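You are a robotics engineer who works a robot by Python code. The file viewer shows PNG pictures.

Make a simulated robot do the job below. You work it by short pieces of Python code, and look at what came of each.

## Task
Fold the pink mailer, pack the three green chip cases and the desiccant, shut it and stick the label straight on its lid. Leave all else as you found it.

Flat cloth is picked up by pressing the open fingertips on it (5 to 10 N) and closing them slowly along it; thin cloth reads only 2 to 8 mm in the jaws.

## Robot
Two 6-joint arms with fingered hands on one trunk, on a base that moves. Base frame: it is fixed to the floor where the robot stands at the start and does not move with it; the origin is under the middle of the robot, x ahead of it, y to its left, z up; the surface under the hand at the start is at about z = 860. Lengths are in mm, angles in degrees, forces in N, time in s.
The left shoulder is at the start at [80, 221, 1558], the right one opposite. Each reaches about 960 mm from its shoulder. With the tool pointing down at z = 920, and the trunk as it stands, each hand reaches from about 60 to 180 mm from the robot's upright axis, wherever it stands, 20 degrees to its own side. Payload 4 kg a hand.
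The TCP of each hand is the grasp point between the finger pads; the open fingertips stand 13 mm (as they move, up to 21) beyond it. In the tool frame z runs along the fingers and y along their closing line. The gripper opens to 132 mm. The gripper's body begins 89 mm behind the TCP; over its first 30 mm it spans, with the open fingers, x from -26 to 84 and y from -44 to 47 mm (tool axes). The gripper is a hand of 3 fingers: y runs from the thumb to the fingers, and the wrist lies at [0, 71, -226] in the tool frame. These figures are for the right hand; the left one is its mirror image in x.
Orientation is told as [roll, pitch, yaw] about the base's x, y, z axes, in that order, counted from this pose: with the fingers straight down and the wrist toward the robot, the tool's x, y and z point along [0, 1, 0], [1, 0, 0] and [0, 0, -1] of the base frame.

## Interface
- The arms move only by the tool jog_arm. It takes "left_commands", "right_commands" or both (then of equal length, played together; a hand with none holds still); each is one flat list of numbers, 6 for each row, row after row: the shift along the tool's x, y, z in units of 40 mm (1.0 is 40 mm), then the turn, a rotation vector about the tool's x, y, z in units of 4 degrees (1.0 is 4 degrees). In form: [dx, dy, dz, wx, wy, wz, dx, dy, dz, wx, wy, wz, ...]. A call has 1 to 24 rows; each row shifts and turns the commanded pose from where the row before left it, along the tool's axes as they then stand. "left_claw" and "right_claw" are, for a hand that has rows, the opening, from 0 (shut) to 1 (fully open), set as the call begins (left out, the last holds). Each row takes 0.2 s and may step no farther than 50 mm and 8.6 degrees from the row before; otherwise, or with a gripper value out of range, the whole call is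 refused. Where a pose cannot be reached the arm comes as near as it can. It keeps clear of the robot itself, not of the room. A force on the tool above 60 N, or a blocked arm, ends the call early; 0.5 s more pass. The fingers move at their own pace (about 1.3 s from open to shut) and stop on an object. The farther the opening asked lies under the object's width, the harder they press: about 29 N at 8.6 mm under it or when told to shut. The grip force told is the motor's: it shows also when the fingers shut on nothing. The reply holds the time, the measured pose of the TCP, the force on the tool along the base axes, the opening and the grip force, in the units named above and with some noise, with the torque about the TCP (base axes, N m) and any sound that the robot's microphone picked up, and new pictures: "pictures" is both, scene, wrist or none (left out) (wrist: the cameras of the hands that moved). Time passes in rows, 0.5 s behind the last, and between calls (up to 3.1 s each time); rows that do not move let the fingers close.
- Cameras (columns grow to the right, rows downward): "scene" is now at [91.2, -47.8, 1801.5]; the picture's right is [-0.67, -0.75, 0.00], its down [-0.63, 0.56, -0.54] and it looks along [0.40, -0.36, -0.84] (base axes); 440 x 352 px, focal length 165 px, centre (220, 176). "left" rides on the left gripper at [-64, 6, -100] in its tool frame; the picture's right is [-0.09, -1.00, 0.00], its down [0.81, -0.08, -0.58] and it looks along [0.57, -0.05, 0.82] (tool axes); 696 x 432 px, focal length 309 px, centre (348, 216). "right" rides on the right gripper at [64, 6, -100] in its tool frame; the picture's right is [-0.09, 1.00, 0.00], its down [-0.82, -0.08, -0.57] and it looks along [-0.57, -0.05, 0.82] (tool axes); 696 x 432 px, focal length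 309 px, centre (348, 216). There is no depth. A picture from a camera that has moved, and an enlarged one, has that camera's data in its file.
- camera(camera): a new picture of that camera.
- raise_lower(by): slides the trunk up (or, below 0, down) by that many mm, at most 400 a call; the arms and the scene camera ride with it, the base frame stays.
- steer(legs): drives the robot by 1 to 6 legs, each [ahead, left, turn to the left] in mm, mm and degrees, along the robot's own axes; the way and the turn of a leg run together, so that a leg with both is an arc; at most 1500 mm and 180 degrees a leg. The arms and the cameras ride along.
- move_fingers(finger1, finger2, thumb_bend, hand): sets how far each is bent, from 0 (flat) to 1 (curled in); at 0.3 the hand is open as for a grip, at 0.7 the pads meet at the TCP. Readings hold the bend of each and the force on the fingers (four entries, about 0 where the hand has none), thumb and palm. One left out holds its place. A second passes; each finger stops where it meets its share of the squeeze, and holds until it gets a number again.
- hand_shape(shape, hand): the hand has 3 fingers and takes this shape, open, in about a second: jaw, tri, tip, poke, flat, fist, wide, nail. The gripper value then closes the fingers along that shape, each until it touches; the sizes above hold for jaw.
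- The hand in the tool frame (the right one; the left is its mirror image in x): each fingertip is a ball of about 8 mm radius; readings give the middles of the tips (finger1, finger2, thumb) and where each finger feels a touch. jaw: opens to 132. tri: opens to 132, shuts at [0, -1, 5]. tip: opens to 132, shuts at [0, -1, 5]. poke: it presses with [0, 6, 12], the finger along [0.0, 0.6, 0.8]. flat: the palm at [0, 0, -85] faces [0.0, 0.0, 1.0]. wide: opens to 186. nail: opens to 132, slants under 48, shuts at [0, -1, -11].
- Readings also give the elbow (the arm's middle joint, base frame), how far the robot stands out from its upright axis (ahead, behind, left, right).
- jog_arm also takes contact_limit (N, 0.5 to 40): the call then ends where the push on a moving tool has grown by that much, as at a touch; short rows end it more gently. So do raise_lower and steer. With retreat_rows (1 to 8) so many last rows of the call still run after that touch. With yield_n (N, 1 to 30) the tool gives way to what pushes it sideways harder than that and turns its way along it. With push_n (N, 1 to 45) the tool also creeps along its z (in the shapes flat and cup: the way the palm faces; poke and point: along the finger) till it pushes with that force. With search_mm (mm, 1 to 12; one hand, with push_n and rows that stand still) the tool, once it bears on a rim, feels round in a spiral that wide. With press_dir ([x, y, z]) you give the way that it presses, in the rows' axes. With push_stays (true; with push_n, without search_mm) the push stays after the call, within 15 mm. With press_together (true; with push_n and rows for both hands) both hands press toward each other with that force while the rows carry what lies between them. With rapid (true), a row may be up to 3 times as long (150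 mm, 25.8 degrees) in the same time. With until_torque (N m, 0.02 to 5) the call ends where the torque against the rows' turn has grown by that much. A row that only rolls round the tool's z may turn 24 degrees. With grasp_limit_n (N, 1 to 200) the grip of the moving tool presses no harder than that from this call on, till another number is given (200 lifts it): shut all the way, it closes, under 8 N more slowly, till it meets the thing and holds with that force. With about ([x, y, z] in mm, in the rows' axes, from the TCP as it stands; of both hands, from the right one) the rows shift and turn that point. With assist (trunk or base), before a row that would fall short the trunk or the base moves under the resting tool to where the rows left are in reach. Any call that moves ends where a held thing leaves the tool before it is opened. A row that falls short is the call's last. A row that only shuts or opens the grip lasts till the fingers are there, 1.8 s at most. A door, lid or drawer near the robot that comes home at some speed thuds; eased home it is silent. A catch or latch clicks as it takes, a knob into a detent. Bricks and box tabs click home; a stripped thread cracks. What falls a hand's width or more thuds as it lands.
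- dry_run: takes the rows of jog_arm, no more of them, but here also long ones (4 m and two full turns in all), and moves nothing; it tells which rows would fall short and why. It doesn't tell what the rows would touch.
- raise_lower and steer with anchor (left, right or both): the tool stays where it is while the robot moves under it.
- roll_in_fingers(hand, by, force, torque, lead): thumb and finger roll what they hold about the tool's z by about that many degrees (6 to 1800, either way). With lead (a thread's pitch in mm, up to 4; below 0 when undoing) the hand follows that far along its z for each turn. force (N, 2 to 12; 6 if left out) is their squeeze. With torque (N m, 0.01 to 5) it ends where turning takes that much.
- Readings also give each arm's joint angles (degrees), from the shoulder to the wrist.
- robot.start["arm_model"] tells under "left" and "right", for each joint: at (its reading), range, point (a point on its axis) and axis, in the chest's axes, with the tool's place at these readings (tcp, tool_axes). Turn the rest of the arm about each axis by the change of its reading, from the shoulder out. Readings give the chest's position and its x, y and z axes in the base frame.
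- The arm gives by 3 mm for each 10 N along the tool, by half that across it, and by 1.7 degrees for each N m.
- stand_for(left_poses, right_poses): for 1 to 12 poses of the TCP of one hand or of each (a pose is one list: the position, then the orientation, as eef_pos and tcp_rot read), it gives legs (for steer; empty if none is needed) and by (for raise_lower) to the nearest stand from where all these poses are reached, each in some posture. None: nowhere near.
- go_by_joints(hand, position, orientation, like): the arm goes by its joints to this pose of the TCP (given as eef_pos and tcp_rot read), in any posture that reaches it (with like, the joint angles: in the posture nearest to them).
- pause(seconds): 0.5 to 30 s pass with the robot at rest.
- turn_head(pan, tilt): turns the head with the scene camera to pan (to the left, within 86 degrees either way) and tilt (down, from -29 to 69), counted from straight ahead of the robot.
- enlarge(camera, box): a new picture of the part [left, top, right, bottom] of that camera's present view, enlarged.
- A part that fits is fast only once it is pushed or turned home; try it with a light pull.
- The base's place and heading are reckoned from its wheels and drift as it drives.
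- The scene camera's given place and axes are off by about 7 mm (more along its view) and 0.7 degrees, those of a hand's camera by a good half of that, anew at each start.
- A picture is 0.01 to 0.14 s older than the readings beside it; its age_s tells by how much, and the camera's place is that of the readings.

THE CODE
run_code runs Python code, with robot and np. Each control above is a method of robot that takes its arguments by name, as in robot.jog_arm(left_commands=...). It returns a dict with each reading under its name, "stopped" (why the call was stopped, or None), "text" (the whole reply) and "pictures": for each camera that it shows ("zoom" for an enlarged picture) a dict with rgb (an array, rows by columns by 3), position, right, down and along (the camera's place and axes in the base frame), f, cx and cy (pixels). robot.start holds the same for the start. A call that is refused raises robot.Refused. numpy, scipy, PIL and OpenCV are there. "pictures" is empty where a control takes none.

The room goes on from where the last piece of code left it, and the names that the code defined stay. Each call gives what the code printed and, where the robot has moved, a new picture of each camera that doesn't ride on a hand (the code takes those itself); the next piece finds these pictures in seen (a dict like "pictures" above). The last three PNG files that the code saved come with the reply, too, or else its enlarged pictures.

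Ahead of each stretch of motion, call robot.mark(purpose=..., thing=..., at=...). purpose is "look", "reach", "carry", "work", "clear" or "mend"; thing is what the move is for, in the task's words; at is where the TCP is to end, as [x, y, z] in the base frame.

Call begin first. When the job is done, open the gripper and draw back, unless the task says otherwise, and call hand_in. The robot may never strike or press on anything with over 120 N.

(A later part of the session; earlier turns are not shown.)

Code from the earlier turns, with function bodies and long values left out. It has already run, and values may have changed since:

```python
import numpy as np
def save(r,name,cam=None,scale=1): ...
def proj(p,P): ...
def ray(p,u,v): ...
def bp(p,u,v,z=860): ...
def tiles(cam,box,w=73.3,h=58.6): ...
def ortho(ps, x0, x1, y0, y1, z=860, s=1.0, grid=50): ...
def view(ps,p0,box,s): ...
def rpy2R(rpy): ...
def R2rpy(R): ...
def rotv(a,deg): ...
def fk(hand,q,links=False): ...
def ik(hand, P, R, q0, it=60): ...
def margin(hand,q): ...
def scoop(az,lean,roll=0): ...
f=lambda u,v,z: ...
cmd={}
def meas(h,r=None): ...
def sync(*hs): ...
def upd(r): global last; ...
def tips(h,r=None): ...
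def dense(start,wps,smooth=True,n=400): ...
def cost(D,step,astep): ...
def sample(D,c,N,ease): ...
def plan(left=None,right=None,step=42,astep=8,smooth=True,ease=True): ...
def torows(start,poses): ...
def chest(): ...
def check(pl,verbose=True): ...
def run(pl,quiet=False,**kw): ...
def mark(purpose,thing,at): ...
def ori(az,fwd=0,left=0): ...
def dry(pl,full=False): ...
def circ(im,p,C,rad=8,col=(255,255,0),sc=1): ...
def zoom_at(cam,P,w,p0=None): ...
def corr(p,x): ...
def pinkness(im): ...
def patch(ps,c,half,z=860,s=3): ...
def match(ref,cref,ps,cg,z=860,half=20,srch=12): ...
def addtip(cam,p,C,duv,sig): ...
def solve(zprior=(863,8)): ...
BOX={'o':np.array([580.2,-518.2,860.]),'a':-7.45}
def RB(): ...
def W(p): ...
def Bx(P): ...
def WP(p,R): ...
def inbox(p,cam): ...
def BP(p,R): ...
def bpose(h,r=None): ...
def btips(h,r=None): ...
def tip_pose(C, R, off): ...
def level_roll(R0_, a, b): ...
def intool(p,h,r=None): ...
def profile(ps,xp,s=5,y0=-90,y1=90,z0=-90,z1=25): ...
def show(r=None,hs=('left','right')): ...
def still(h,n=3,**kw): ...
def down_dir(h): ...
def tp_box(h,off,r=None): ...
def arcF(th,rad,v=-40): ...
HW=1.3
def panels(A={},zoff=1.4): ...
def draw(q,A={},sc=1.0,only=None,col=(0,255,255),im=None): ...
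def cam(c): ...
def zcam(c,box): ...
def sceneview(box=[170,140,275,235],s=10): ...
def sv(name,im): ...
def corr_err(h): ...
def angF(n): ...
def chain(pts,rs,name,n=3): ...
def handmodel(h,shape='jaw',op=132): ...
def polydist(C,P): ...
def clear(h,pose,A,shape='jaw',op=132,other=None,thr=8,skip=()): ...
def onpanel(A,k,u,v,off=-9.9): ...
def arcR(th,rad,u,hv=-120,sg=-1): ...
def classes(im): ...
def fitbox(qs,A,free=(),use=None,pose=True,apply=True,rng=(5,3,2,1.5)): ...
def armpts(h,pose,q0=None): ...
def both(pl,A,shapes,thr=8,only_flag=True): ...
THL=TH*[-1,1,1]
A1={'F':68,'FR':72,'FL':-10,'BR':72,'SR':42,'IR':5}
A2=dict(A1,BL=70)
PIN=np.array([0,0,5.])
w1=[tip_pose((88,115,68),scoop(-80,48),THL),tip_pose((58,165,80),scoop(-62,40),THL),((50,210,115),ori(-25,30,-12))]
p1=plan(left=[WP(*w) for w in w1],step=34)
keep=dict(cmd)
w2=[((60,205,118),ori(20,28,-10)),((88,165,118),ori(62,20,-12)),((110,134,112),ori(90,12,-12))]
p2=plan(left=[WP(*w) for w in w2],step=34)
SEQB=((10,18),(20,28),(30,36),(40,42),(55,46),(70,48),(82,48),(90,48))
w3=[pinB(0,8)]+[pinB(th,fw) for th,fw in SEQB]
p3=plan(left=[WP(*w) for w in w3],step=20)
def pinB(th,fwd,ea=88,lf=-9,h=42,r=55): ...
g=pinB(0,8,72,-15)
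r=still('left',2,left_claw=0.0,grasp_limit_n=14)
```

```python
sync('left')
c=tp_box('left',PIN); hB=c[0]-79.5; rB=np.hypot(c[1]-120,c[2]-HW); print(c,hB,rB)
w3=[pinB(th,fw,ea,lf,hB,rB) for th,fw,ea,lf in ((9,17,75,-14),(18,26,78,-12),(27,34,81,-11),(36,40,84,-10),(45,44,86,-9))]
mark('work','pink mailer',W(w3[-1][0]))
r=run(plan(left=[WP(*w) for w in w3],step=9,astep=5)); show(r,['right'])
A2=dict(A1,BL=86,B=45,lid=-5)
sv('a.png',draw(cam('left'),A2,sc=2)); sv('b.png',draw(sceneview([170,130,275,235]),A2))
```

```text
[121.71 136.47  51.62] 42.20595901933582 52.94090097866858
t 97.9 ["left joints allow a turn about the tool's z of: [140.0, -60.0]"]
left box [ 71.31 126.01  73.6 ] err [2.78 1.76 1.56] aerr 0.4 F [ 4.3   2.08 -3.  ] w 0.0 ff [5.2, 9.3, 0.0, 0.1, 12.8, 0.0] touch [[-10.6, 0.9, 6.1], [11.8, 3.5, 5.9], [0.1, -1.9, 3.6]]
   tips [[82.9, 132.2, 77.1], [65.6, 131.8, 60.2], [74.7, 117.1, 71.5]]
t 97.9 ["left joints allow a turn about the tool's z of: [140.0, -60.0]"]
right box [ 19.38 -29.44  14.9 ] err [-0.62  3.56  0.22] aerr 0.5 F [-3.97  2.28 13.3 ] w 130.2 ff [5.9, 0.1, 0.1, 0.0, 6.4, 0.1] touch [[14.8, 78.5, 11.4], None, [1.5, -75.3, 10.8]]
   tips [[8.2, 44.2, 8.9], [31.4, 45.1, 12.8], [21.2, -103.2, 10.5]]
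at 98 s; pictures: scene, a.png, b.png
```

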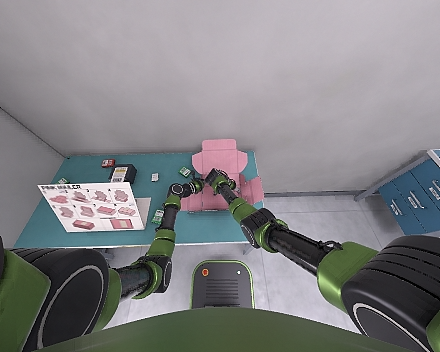

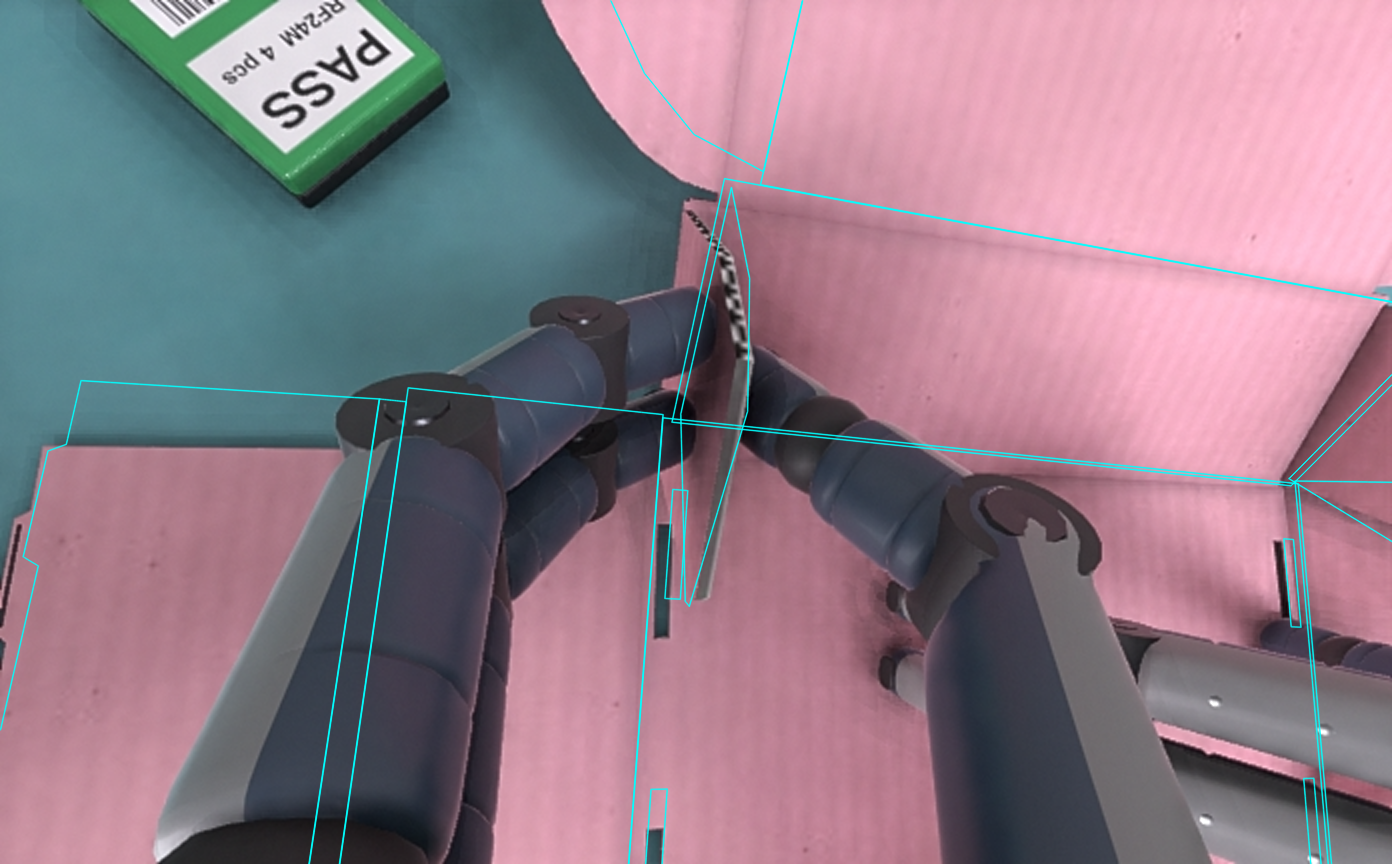

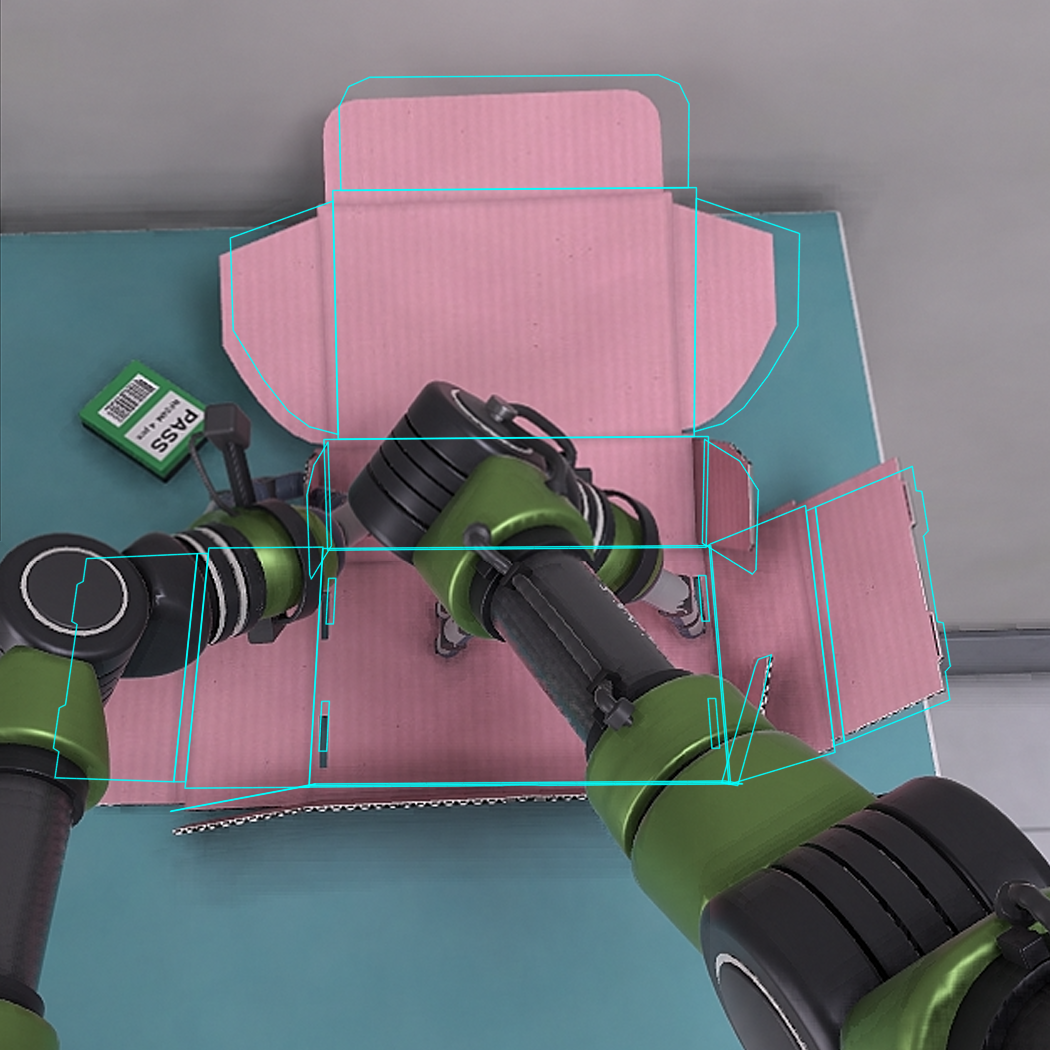

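```python
def nudge(du,dv,da): BOX['o']=W((du,dv,0)); BOX['a']+=da
nudge(-6,1.5,2.3)
A2=dict(A1,BL=92,B=37,lid=-4)
SV=[170,125,275,235]
A2=fitbox([sceneview(SV),cam('left'),cam('right')],A2,free=('B','lid'),use=['SL','IL','slotL0','slotL1','slotR0','slotR1','DL','DR','lid','T']); print(BOX)
sv('a.png',draw(cam('left'),A2,sc=2)); sv('b.png',draw(sceneview(SV),A2))
c=tp_box('left',PIN); print(c,np.hypot(c[0]-79.5,c[2]-HW),np.degrees(np.arctan2(c[2]-HW,c[0]-79.5)))
```

```text
fit n [100, 34, 5] rms 0.46 pose [-0.08  0.23 -0.  ] {'B': 36.5, 'lid': -5.6}
{'o': array([ 576.11, -514.62,  860.  ]), 'a': np.float64(-4.012846168882132)}
[ 85.79 120.39  70.06] 69.05077980616085 84.77321027168077
at 98 s; pictures: a.png, b.png
```

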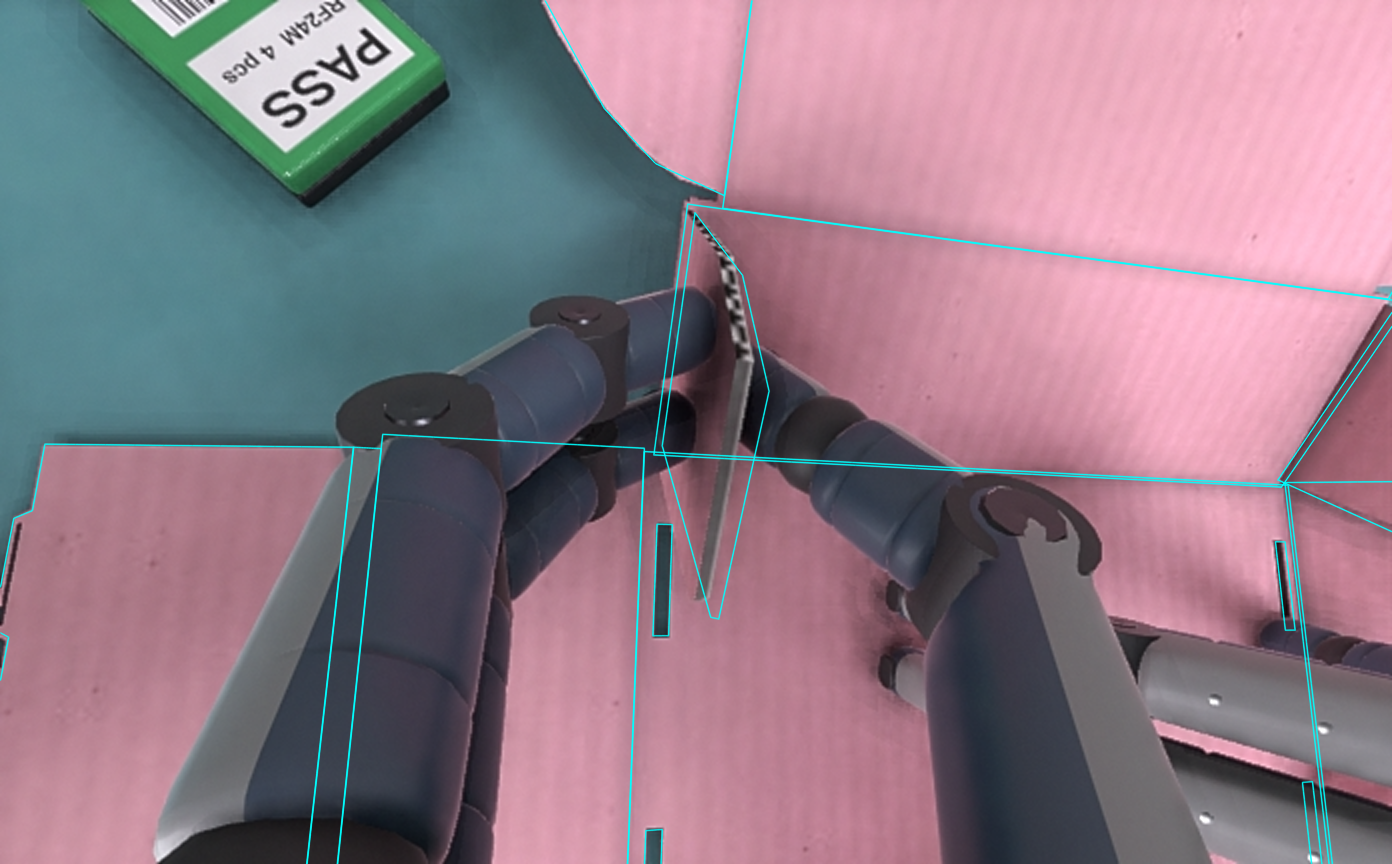

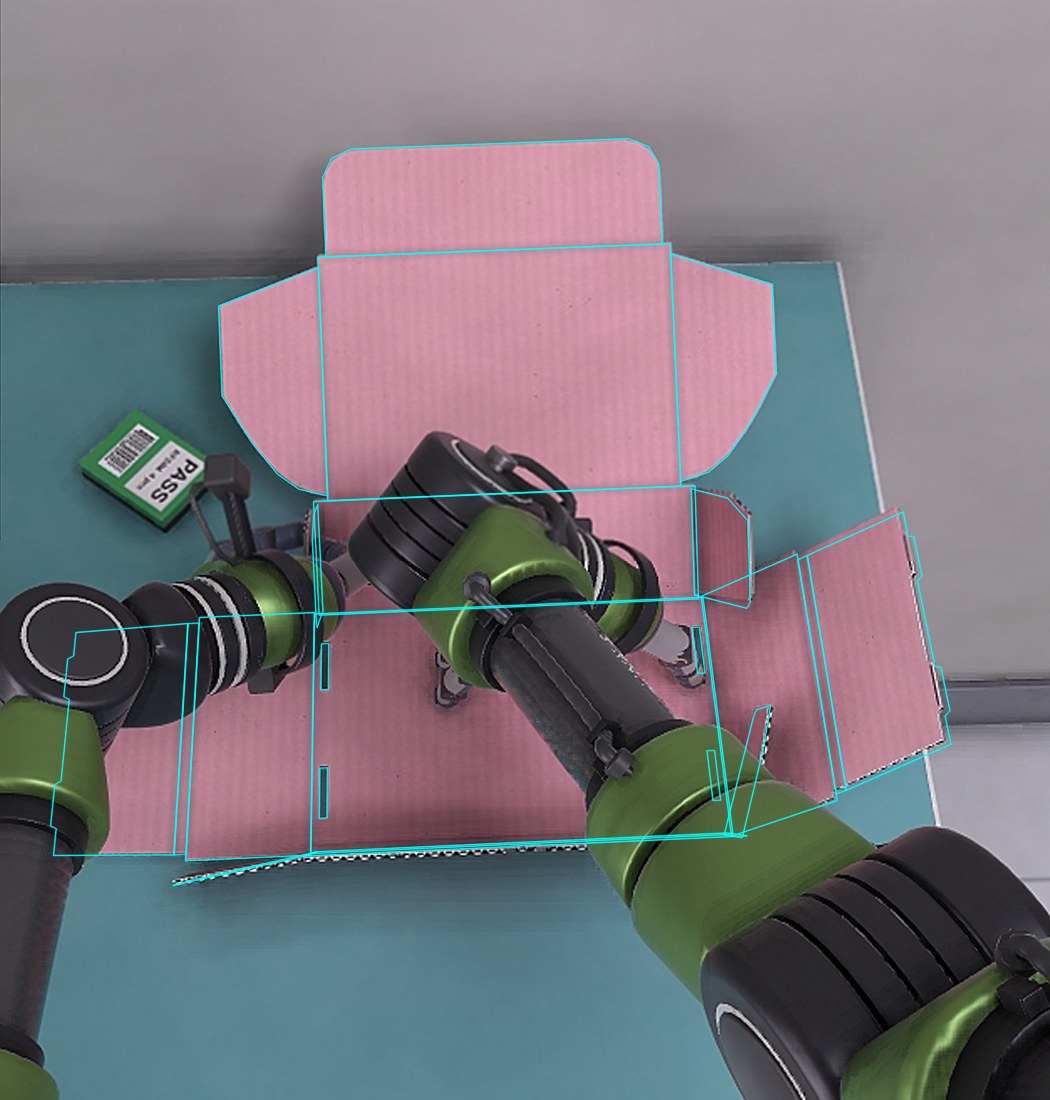

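```python
r=still('right',3,push_n=20,push_stays=True,press_dir=down_dir('right')); show(r,['right'])
def pinA(ang,fwd,rad=68.5,du=0):
    t=np.radians(ang); return tip_pose((79.5+rad*np.cos(t)+du,120.5,HW+rad*np.sin(t)),ori(90,fwd,-9),PIN)
w3=[pinA(a,fw,68.3,du) for a,fw,du in ((97,50,-2),(108,53,-2),(120,53,-2),(130,51,-1.5),(138,49,-1))]
mark('work','pink mailer',W(w3[-1][0]))
r=run(plan(left=[WP(*w) for w in w3],step=8,astep=5),grasp_limit_n=10); show(r,['right'])
A2=dict(A1,BL=90,B=88,lid=-3,BR=85)
sv('a.png',draw(cam('left'),A2,sc=2)); sv('b.png',draw(sceneview(SV),A2)); sv('c.png',draw(cam('right'),A2,sc=2))
```

```text
t 98.8 ["right joints allow a turn about the tool's z of: [240.0, -110.0]"]
right box [ 25.09 -33.4   14.3 ] err [ 0.41  2.34 -0.38] aerr 0.6 F [-4.33  2.58 17.  ] w 131.2 ff [10.0, 0.0, 0.0, 0.0, 9.9, 0.0] touch [[14.8, 79.3, 10.9], None, [0.8, -75.4, 11.2]]
   tips [[16.9, 40.6, 8.2], [40.1, 40.6, 12.1], [23.5, -108.4, 9.7]]
t 101.3 ["left joints allow a turn about the tool's z of: [280.0, -50.0]"]
left box [ 27.85 123.07  57.3 ] err [3.88 2.06 7.06] aerr 1.3 F [2.94 1.01 4.2 ] w 0.0 ff [4.8, 5.8, 0.1, 0.0, 10.3, 0.0] touch [[-11.3, 0.4, 5.3], [11.9, 3.6, 6.2], [-0.8, -1.4, 3.9]]
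   tips [[38.6, 129.3, 63.2], [25.2, 129.2, 43.1], [31.5, 114.2, 55.6]]
t 101.3 ["left joints allow a turn about the tool's z of: [280.0, -50.0]"]
right box [ 25.   -33.51  14.1 ] err [ 0.32  2.24 -0.58] aerr 0.6 F [-4.62  1.58 18.7 ] w 131.5 ff [9.0, 0.1, 0.0, 0.0, 9.5, 0.1] touch [[15.1, 79.2, 10.8], None, [1.7, -75.9, 9.3]]
   tips [[16.7, 40.5, 8.1], [39.8, 40.5, 12.1], [23.5, -108.5, 9.4]]
at 101 s; pictures: scene, a.png, b.png, c.png
```

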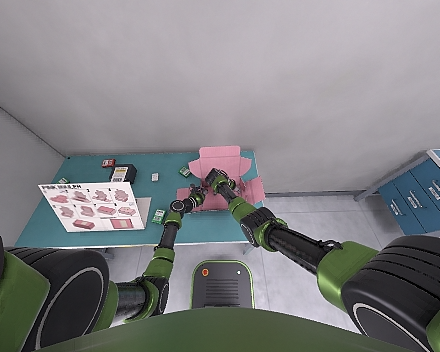

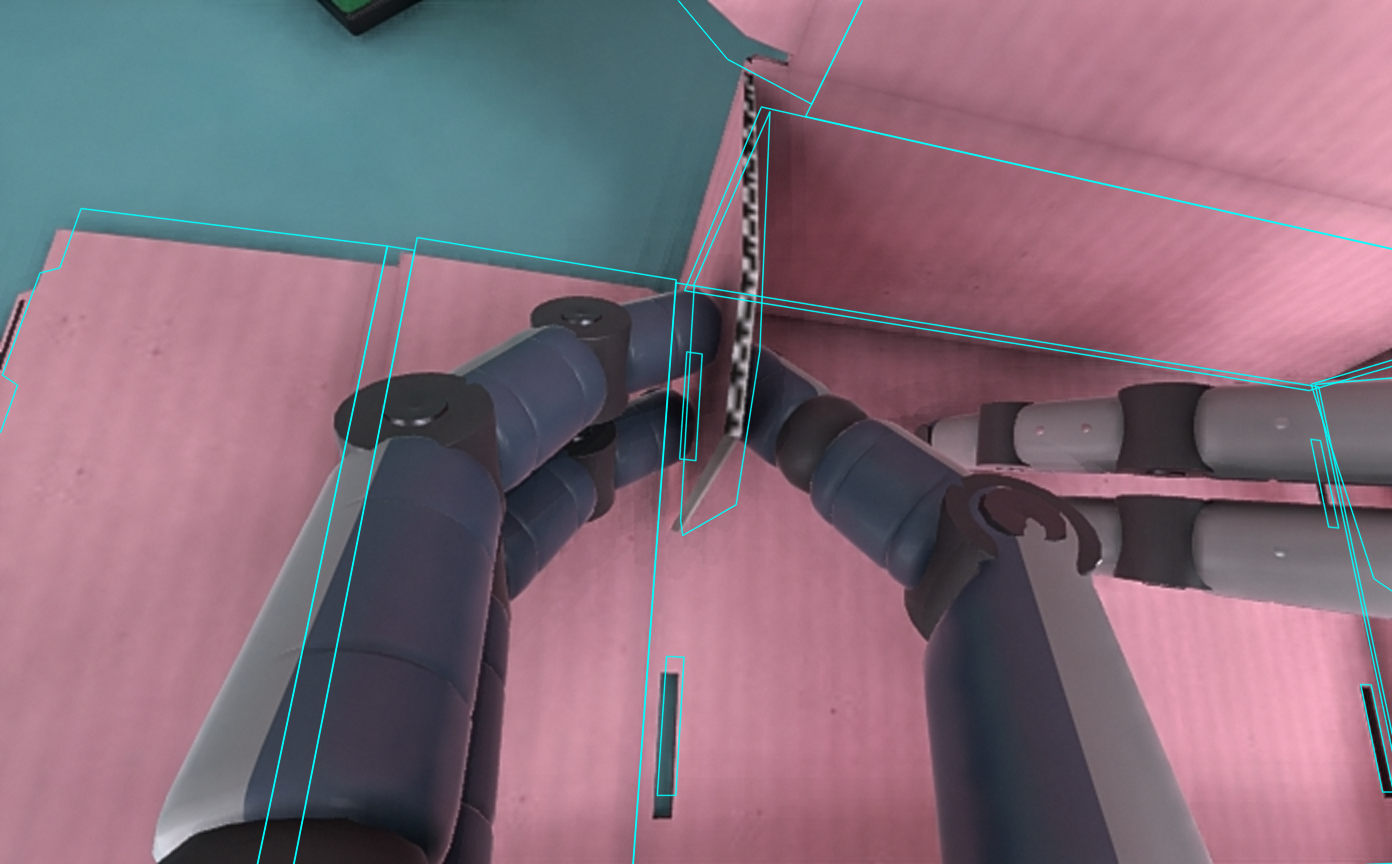

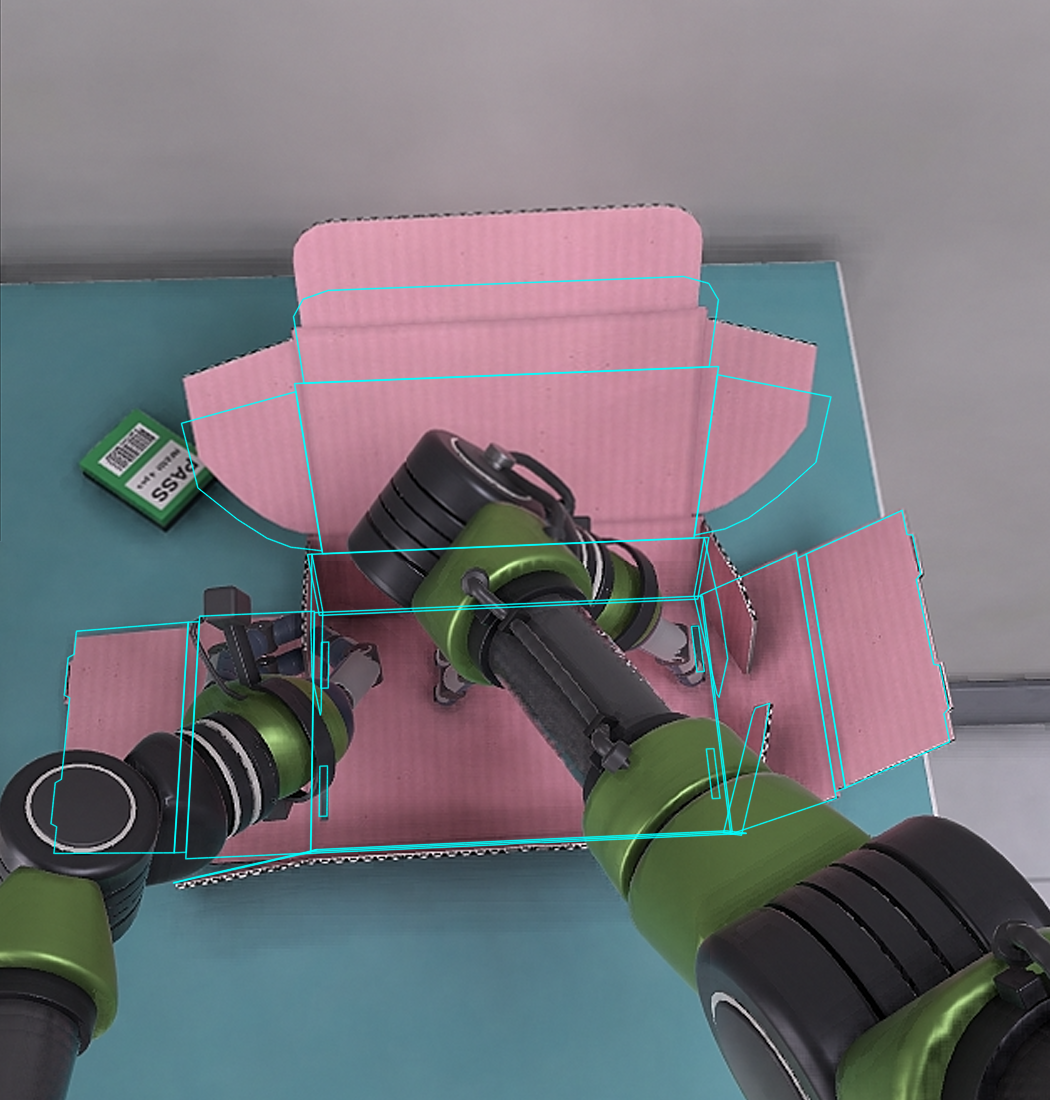

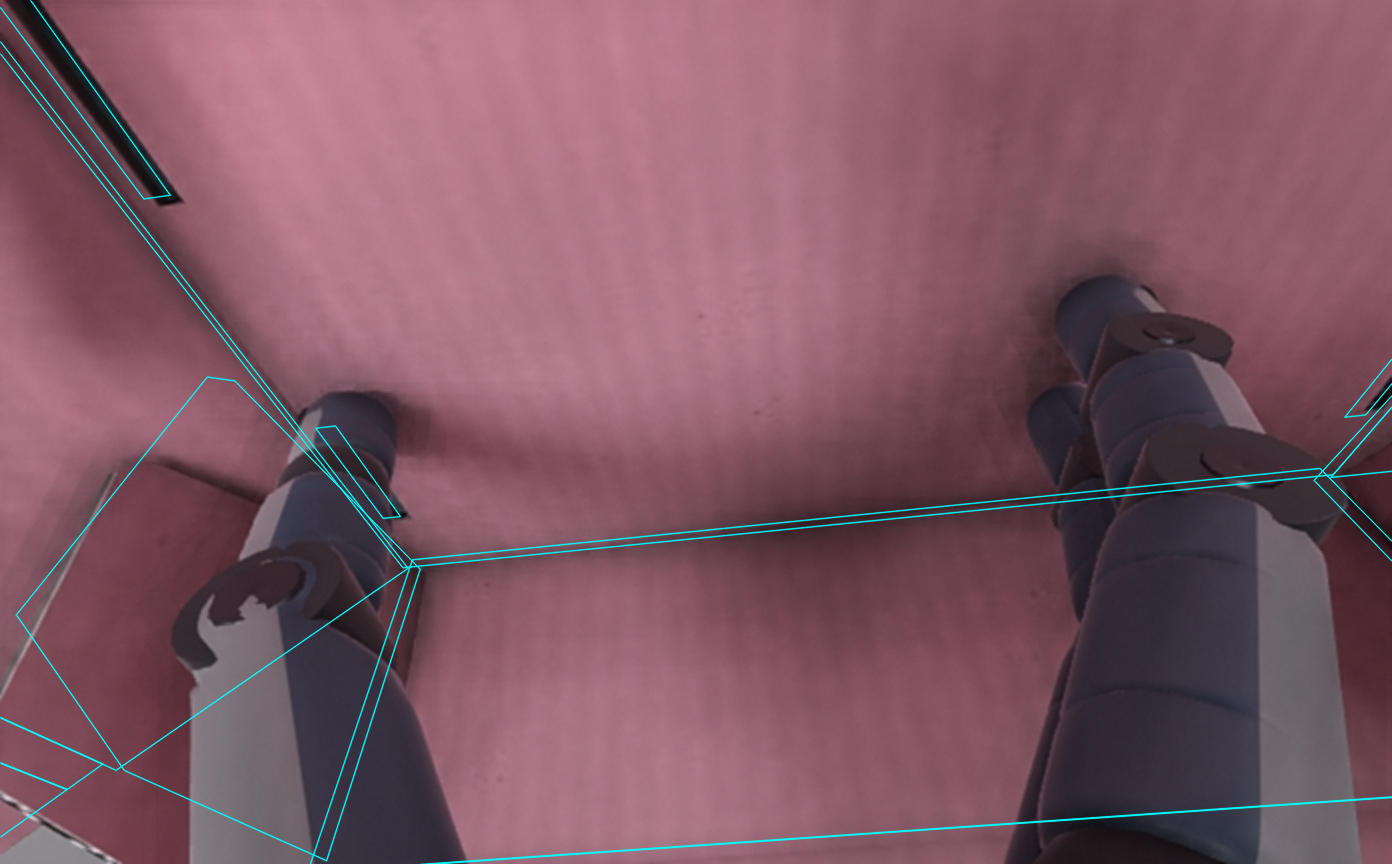

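```python
A2=dict(A1,BL=90,B=77,lid=-3,BR=74)
USE=['SL','IL','slotL0','slotL1','slotR0','slotR1','DL','DR','lid','T']
nudge(-1,0.3,0.4)
A2=fitbox([sceneview(SV),cam('left')],A2,free=('B','lid'),use=USE)
r=upd(robot.pause(seconds=0.5)); show()
c=tp_box('left',PIN); rad=np.hypot(c[0]-79.5,c[2]-HW); ang=np.degrees(np.arctan2(c[2]-HW,c[0]-79.5)); print(c,rad,ang)
sv('a.png',draw(cam('left'),A2,sc=2))
```

```text
fit n [133, 53] rms 1.11 pose [-1.29 -0.5   0.34] {'B': 76.5, 'lid': -3.3}
t 101.8 []
left box [ 31.74 122.78  57.2 ] err [3.91 1.91 6.96] aerr 1.3 F [3.18 0.33 4.65] w 0.0 ff [4.8, 5.7, 0.0, 0.0, 10.3, 0.1] touch [[-10.9, -0.1, 4.3], [12.8, 3.2, 6.6], [-0.7, -1.6, 4.0]]
   tips [[42.6, 128.9, 63.1], [29.1, 128.9, 43.0], [35.3, 113.9, 55.5]]
right box [ 26.85 -33.55  14.1 ] err [ 0.34  2.33 -0.58] aerr 0.6 F [-4.36  2.39 18.3 ] w 131.2 ff [8.9, 0.0, 0.0, 0.1, 9.4, 0.1] touch [[15.0, 78.5, 11.2], None, [0.9, -76.0, 10.1]]
   tips [[19.5, 40.5, 8.1], [42.7, 40.3, 12.1], [24.4, -108.5, 9.4]]
[ 35.58 122.24  54.04] 68.63612721801564 129.78467172127952
at 102 s; pictures: scene, a.png
```

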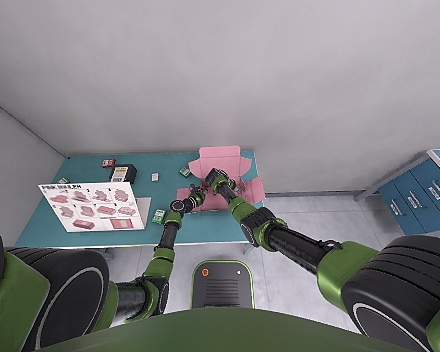

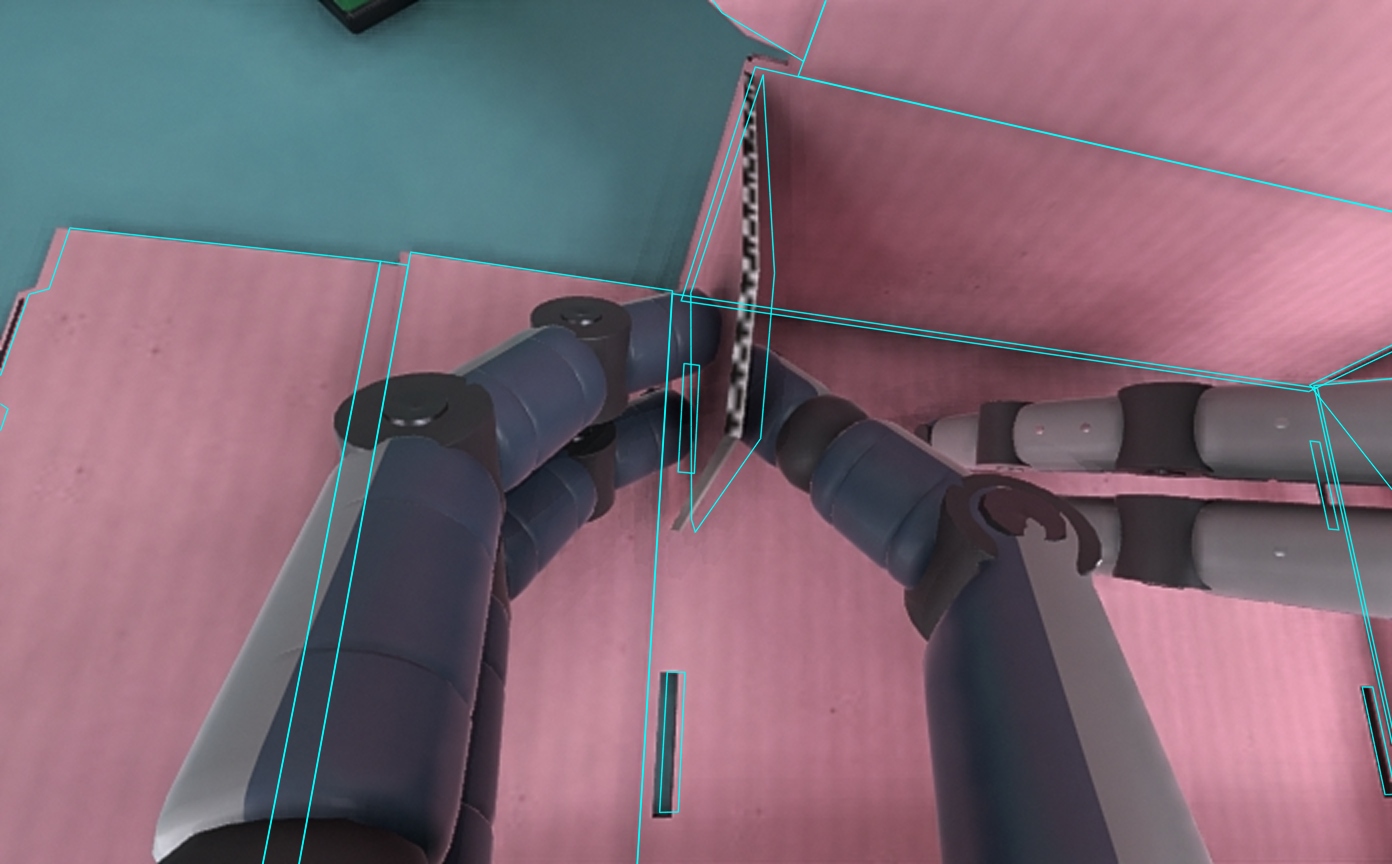

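```python
def bcmd(h): return Bx(cmd[h][0]),RB().T@cmd[h][1]
def rel(h,d,rot=None,about=(0,0,0)):
    P,R=bcmd(h); a=P+R@np.array(about,float); R2=R if rot is None else rot@R
    return (a+np.array(d,float)-R2@np.array(about,float),R2)
w=[rel('left',(-6.5,-0.5,-6.5),rotv([0,1,0],-2),PIN),rel('left',(-12,-1,-15),rotv([0,1,0],-4),PIN)]
mark('work','pink mailer',W(w[-1][0]))
r=run(plan(left=[WP(*x) for x in w],step=4,ease=False),grasp_limit_n=20); show(r,['right'])
A2=dict(A1,BL=90,B=88,lid=-2,BR=85)
A2=fitbox([sceneview(SV)],A2,free=('B','lid'),use=USE)
sv('a.png',draw(cam('left'),A2,sc=2)); sv('b.png',draw(sceneview(SV),A2)); sv('c.png',draw(cam('right'),A2,sc=2))
```

```text
t 103.3 ["left joints allow a turn about the tool's z of: [280.0, -50.0]"]
left box [ 19.38 121.78  41.7 ] err [3.77 1.9  6.73] aerr 1.3 F [3.67 0.61 7.  ] w 0.0 ff [10.1, 9.7, 0.0, 0.0, 19.1, 0.0] touch [[-10.6, 0.1, 5.1], [11.9, 3.0, 6.6], [-0.8, -2.8, 2.1]]
   tips [[29.8, 127.7, 48.6], [17.8, 128.0, 27.4], [23.1, 112.9, 40.2]]
t 103.3 ["left joints allow a turn about the tool's z of: [280.0, -50.0]"]
right box [ 26.85 -33.55  14.2 ] err [ 0.34  2.33 -0.48] aerr 0.6 F [-4.17  2.87 19.  ] w 131.7 ff [9.3, 0.0, 0.1, 0.1, 9.5, 0.0] touch [[15.6, 79.6, 11.2], None, [1.3, -76.7, 10.2]]
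   tips [[19.5, 40.5, 8.3], [42.7, 40.3, 12.3], [24.4, -108.5, 9.3]]
fit n [204] rms 0.61 pose [ 1.38 -0.16  0.05] {'B': 92.5, 'lid': -2.3}
at 103 s; pictures: scene, a.png, b.png, c.png
```

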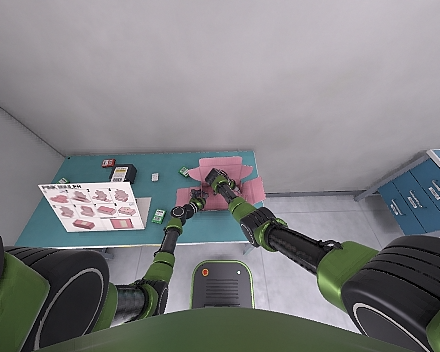

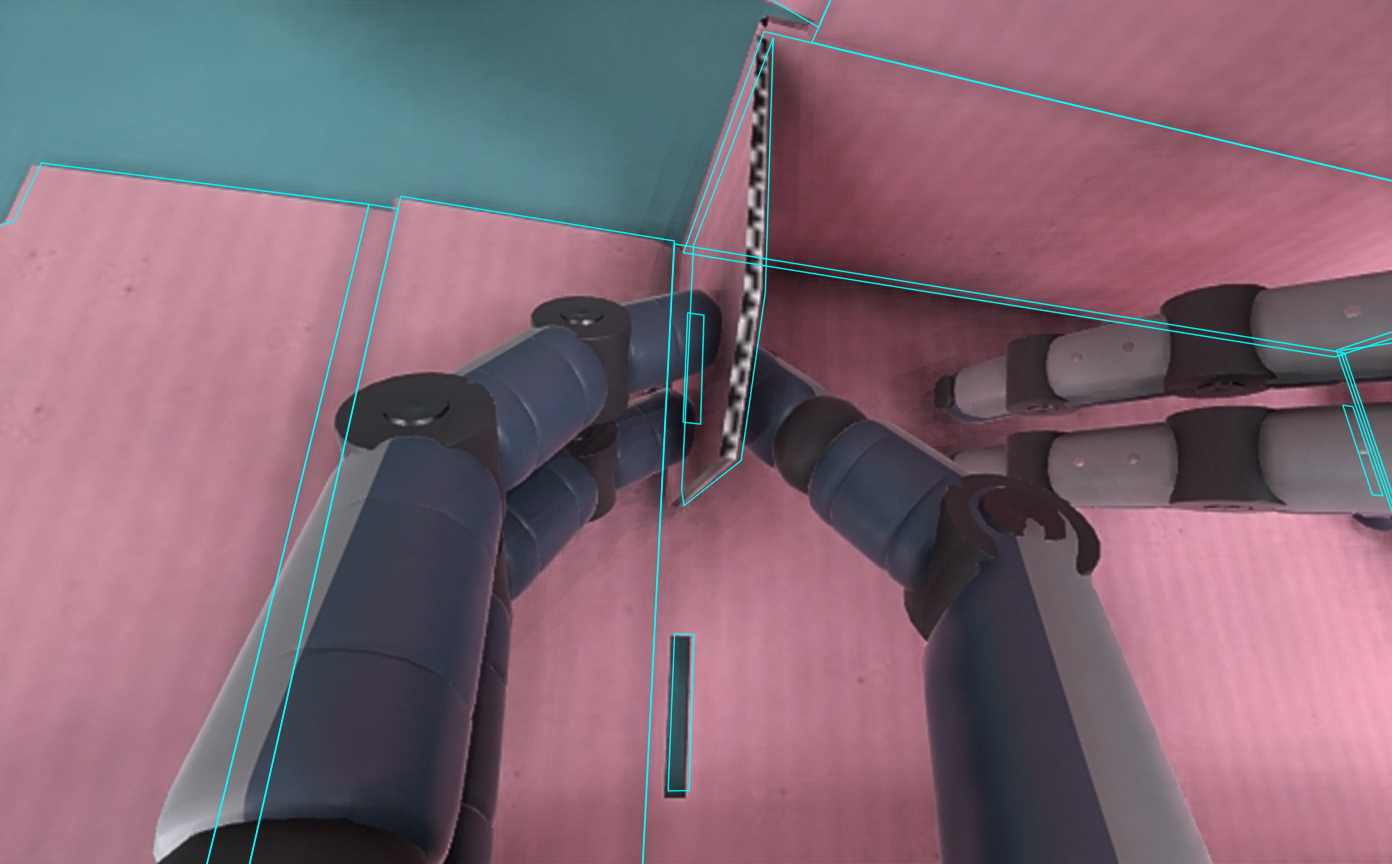

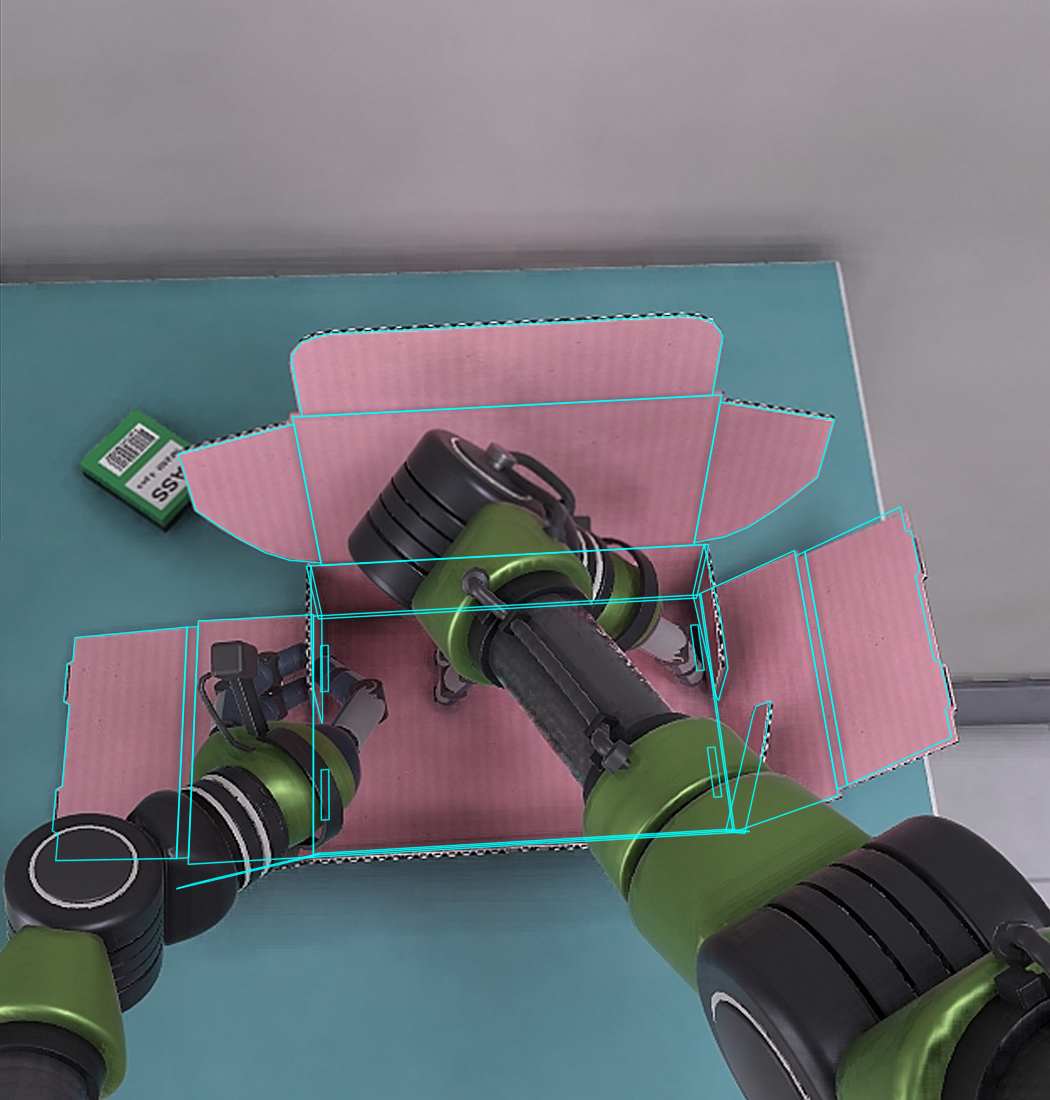

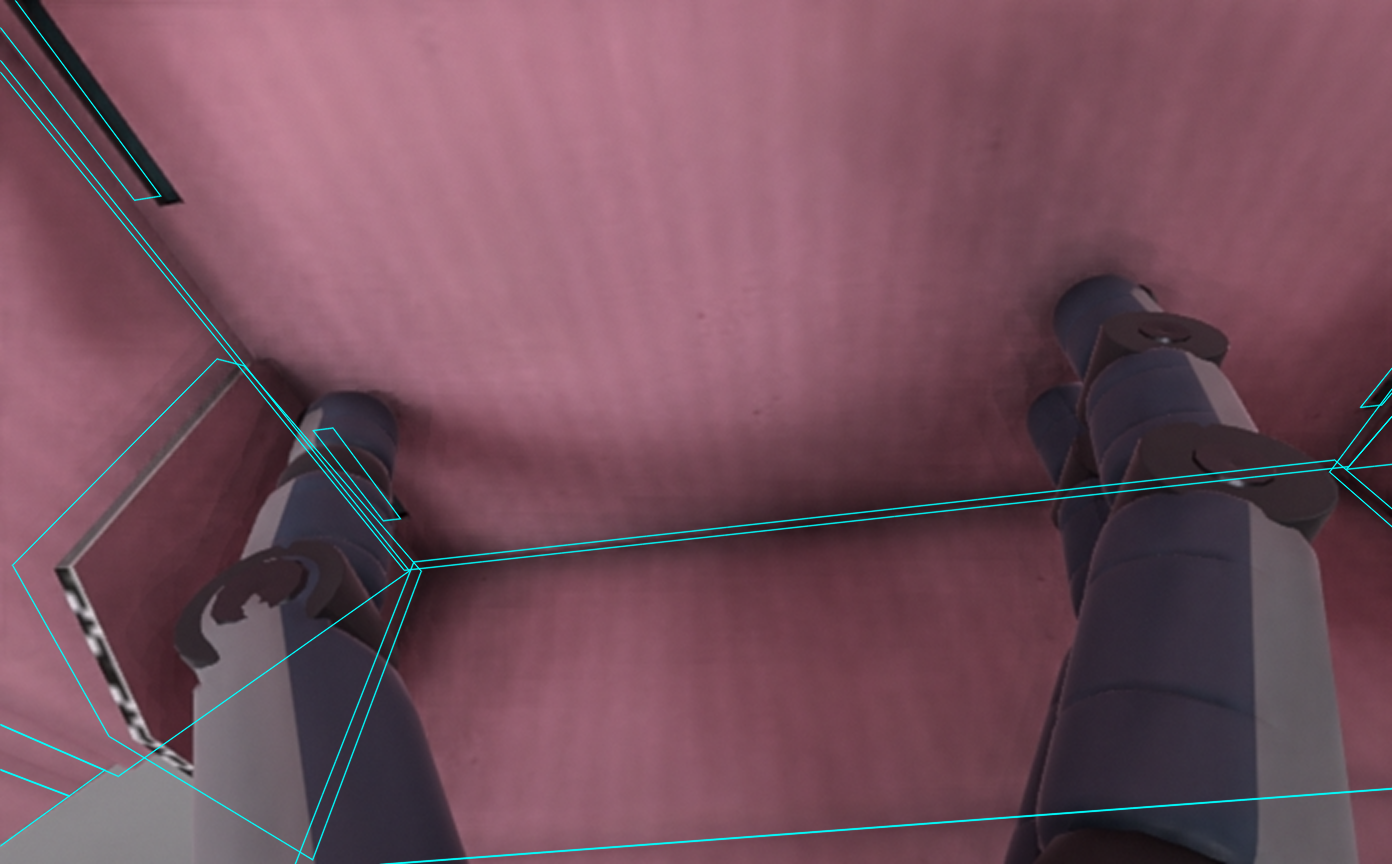

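```python
nudge(-1.0,0,-0.3)
def handmodel(h,shape='jaw',op=132):
    if shape=='nail':
        th=[(-27,-92),(-66,-52),(-45,-27),(-29,-12.3)]; fi=[(25,-95),(57.5,-53),(44.5,-24),(27.5,-10.5)]
    else:
        t=op/132
        mix=lambda c,o:(c[0]*(1-t)+o[0]*t,c[1]*(1-t)+o[1]*t)
        th=[(-27,-92),mix((-42,-38),(-60,-46)),mix((-24,-13),(-68,-17)),mix((-8,4),(-75,4))]
        fi=[(25,-95),mix((38,-40),(58,-49)),mix((24,-13),(67,-19)),mix((8,5),(74,5))]
    S=chain([(0,y,z) for y,z in th],[12,11,9.5,8.5],'th')
    for x,nm in ((12,'f1'),(-12,'f2')): S+=chain([(x,y,z) for y,z in fi],[10,10,8.5,7.3],nm)
    S+=[('palm',np.array([0,y,z]),29) for y in (-17,0,17) for z in (-112,-125)]
    S+=chain([(0,0,-140),(0,71,-226)],[36,52],'wrist')
    S+=[('cam',np.array([66,6,-103]),20),('cam',np.array([45,6,-115]),12),('cable',np.array([66,20,-125]),12),('clamp',np.array([-38,0,-122]),12)]
    C=np.array([s[1] for s in S],float)
    if h=='left': C[:,0]*=-1
    return [s[0] for s in S],C,np.array([s[2] for s in S],float)
AR={'F':68,'FR':72,'FL':-10,'BR':89,'SR':42,'IR':5,'B':89,'BL':90}
OP=62; FT=np.array([0,OP/2+8,5.])
def rollpose(n,al,be,le,r=52,u=0,off=-9.6,fwd=0):
    s=1 if n=='L' else -1
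    c=onpanel({'S'+n:al,'I'+n:be},'I'+n,u,s*(204+r),off)
    return tip_pose(c,rotv([0,1,0],-fwd)@scoop(-s*90,le),FT)
ROLL=((42,5,58),(55,5,57),(70,6,56),(82,7,55),(90,8,54),(90,28,47),(90,48,40),(90,70,31),(90,90,22),(90,115,10),(90,140,0))
LHs=(bpose('left'),'jaw',2)
wr=[]
for al,be,le in ROLL:
    w=rollpose('R',al,be,le,r=54 if be<100 else 52,fwd=6); wr.append(w)
    print(al,be,w[0]+w[1]@FT,clear('right',w,dict(AR,SR=al,IR=be,FR=max(72,al)),'jaw',OP,other=LHs,thr=6))
keep=dict(cmd); sync('right')
wa=[((20,-36,70),ori(90,12,0)),((10,-60,125),ori(90,18,3))]
pa=plan(right=[WP(*w) for w in wa],step=30); check(pa); both(pa,AR,{'left':('jaw',2),'right':('jaw',132)})
cmd['right']=pa['right'][-1]
wb=[((5,-170,150),ori(90,20,14)),((0,-275,135),ori(90,12,34)),rollpose('R',42,5,56,r=62,off=-32,fwd=6),rollpose('R',42,5,58,r=54,off=-13,fwd=6)]
pb=plan(right=[WP(*w) for w in wb],step=36); check(pb); both(pb,AR,{'left':('jaw',2),'right':('jaw',OP)})
cmd['right']=pb['right'][-1]
check(plan(right=[WP(*w) for w in wr],step=20))
cmd.update(keep)
```

```text
42 5 [   0.   -227.09   88.  ] ['IR-f2 -0']
55 5 [   0.   -204.95  108.97] ['IR-f2tip 0']
70 6 [   0.   -173.39  126.67] ['IR-f2tip 1']
82 7 [   0.   -145.25  134.39] ['IR-f2tip 1']
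90 8 [   0.   -125.5   136.09] ['IR-f1tip 1']
90 28 [   0.   -105.43  133.28] ['IR-f1tip 0']
90 48 [  0.   -87.45 123.96] ['IR-f1tip -0']
90 70 [  0.   -72.52 107.52] ['IR-f1tip -0']
90 90 [  0.   -65.05  88.85] ['SR-thtip 4', 'IR-f1tip -0']
90 115 [  0.   -66.91  64.79] ['IR-f1tip -0']
90 140 [  0.   -76.64  43.03] ['IR-f1tip 0']
right 6 margins [25, 21, 19, 17, 16, 16] end q [-29.15  11.09   0.    85.8  -40.68 -98.22 -62.84]
0 {'right': ['BR-thtip 3']} L-R th f1 40
1 {'right': ['BR-thtip 1']} L-R th f1 35
2 {'right': ['BR-thtip 2']} L-R th f1tip 33
right 12 margins [17, 19, 22, 25, 26, 26, 26, 27, 32, 38, 39, 38] end q [  21.6    23.25    0.     49.61   19.3   -76.26 -121.05]
8 {'right': ['IR-f1tip 4']} L-R arm arm 301
11 {'right': ['IR-f2 3']} L-R th f1tip 295
right 14 margins [36, 33, 31, 30, 29, 29, 28, 27, 26, 26, 24, 23, 22, 22] end q [-22.38  14.98   0.    68.65 -39.3  -92.93 -67.61]
at 103 s; pictures: none, as the robot has not moved
```

```python
sync('right')
wa=[((22,-29,70),ori(90,12,0)),((10,-55,125),ori(90,18,3))]
pa=plan(right=[WP(*w) for w in wa],step=30)
lt=WP(*rel('left',(3.5,1,6))); l0=cmd['left']
pa['left']=[(l0[0]+(lt[0]-l0[0])*min(1,(i+1)/1.5),lt[1]) for i in range(len(pa['right']))]
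mark('reach','pink mailer',W(wb[-1][0]))
r=run(pa)
wb=[((5,-170,152),ori(90,20,14)),((0,-282,140),ori(90,12,34)),rollpose('R',42,5,56,r=64,off=-34,fwd=6),rollpose('R',42,5,58,r=54,off=-16,fwd=6)]
pb=plan(right=[WP(*w) for w in wb],step=36)
r=run(pb,right_claw=OP/132); show(r,['left']); print(r['right_fingertips'])
A2=fitbox([sceneview(SV),cam('left')],AR,free=('B','SR','IR'),use=USE+['IR','SR']); print(BOX)
sv('a.png',draw(cam('left'),A2,sc=2)); sv('b.png',draw(sceneview(SV),A2)); sv('c.png',draw(cam('right'),A2,sc=2))
```

```text
t 105.6 ["left joints allow a turn about the tool's z of: [280.0, -50.0]", "right joints allow a turn about the tool's z of: [40.0, -100.0]"]
right box [  8.92 -56.81 116.9 ] err [-1.08 -1.81 -8.1 ] aerr 0.5 F [0.07 0.51 0.3 ] w 131.3 ff [0.0, 0.1, 0.1, 0.0, 0.1, 0.0] touch None
   tips [[0.5, 17.2, 111.7], [22.7, 17.4, 119.5], [9.5, -131.7, 109.8]]
left box [ 21.12 121.18  45.  ] err [2.91 0.08 4.03] aerr 0.8 F [ 2.42 -0.25  4.2 ] w 0.0 ff [8.0, 11.9, 0.0, 0.0, 19.9, 0.0] touch [[-10.0, 0.0, 4.5], [11.9, 2.7, 5.9], [-0.4, -2.8, 2.5]]
   tips [[31.7, 127.9, 51.6], [18.0, 127.4, 31.9], [24.8, 112.3, 43.5]]
t 109.2 ["right joints allow a turn about the tool's z of: [40.0, -40.0]"]
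right box [  -0.19 -257.15   45.9 ] err [-3.37 -0.47 -7.48] aerr 0.6 F [ 0.64 -0.56 -0.1 ] w 61.7 ff [0.0, 0.1, 0.1, 0.1, 0.0, 0.0] touch None
   tips [[-15.9, -231.9, 74.7], [8.9, -232.6, 76.3], [3.3, -274.6, 9.6]]
t 109.2 ["right joints allow a turn about the tool's z of: [40.0, -40.0]"]
left box [ 20.33 120.93  46.2 ] err [ 2.13 -0.17  5.23] aerr 0.9 F [1.39 0.19 4.9 ] w 0.0 ff [7.5, 12.3, 0.0, 0.0, 19.5, 0.0] touch [[-11.3, 0.3, 5.2], [12.3, 3.0, 5.5], [-1.8, -0.9, 2.7]]
   tips [[31.2, 127.7, 51.8], [17.2, 127.2, 33.1], [24.0, 112.0, 44.7]]
[[12.9, 39.0, 5.1], [-12.0, 37.9, 5.1], [0.1, -40.1, 4.8]]
fit n [255, 44] rms 0.71 pose [-0.32 -0.18  0.29] {'B': 86.8, 'SR': 43.6, 'IR': -1.5}
{'o': array([ 573.85, -515.01,  860.  ]), 'a': np.float64(-3.228120549850024)}
at 109 s; pictures: scene, a.png, b.png, c.png
```

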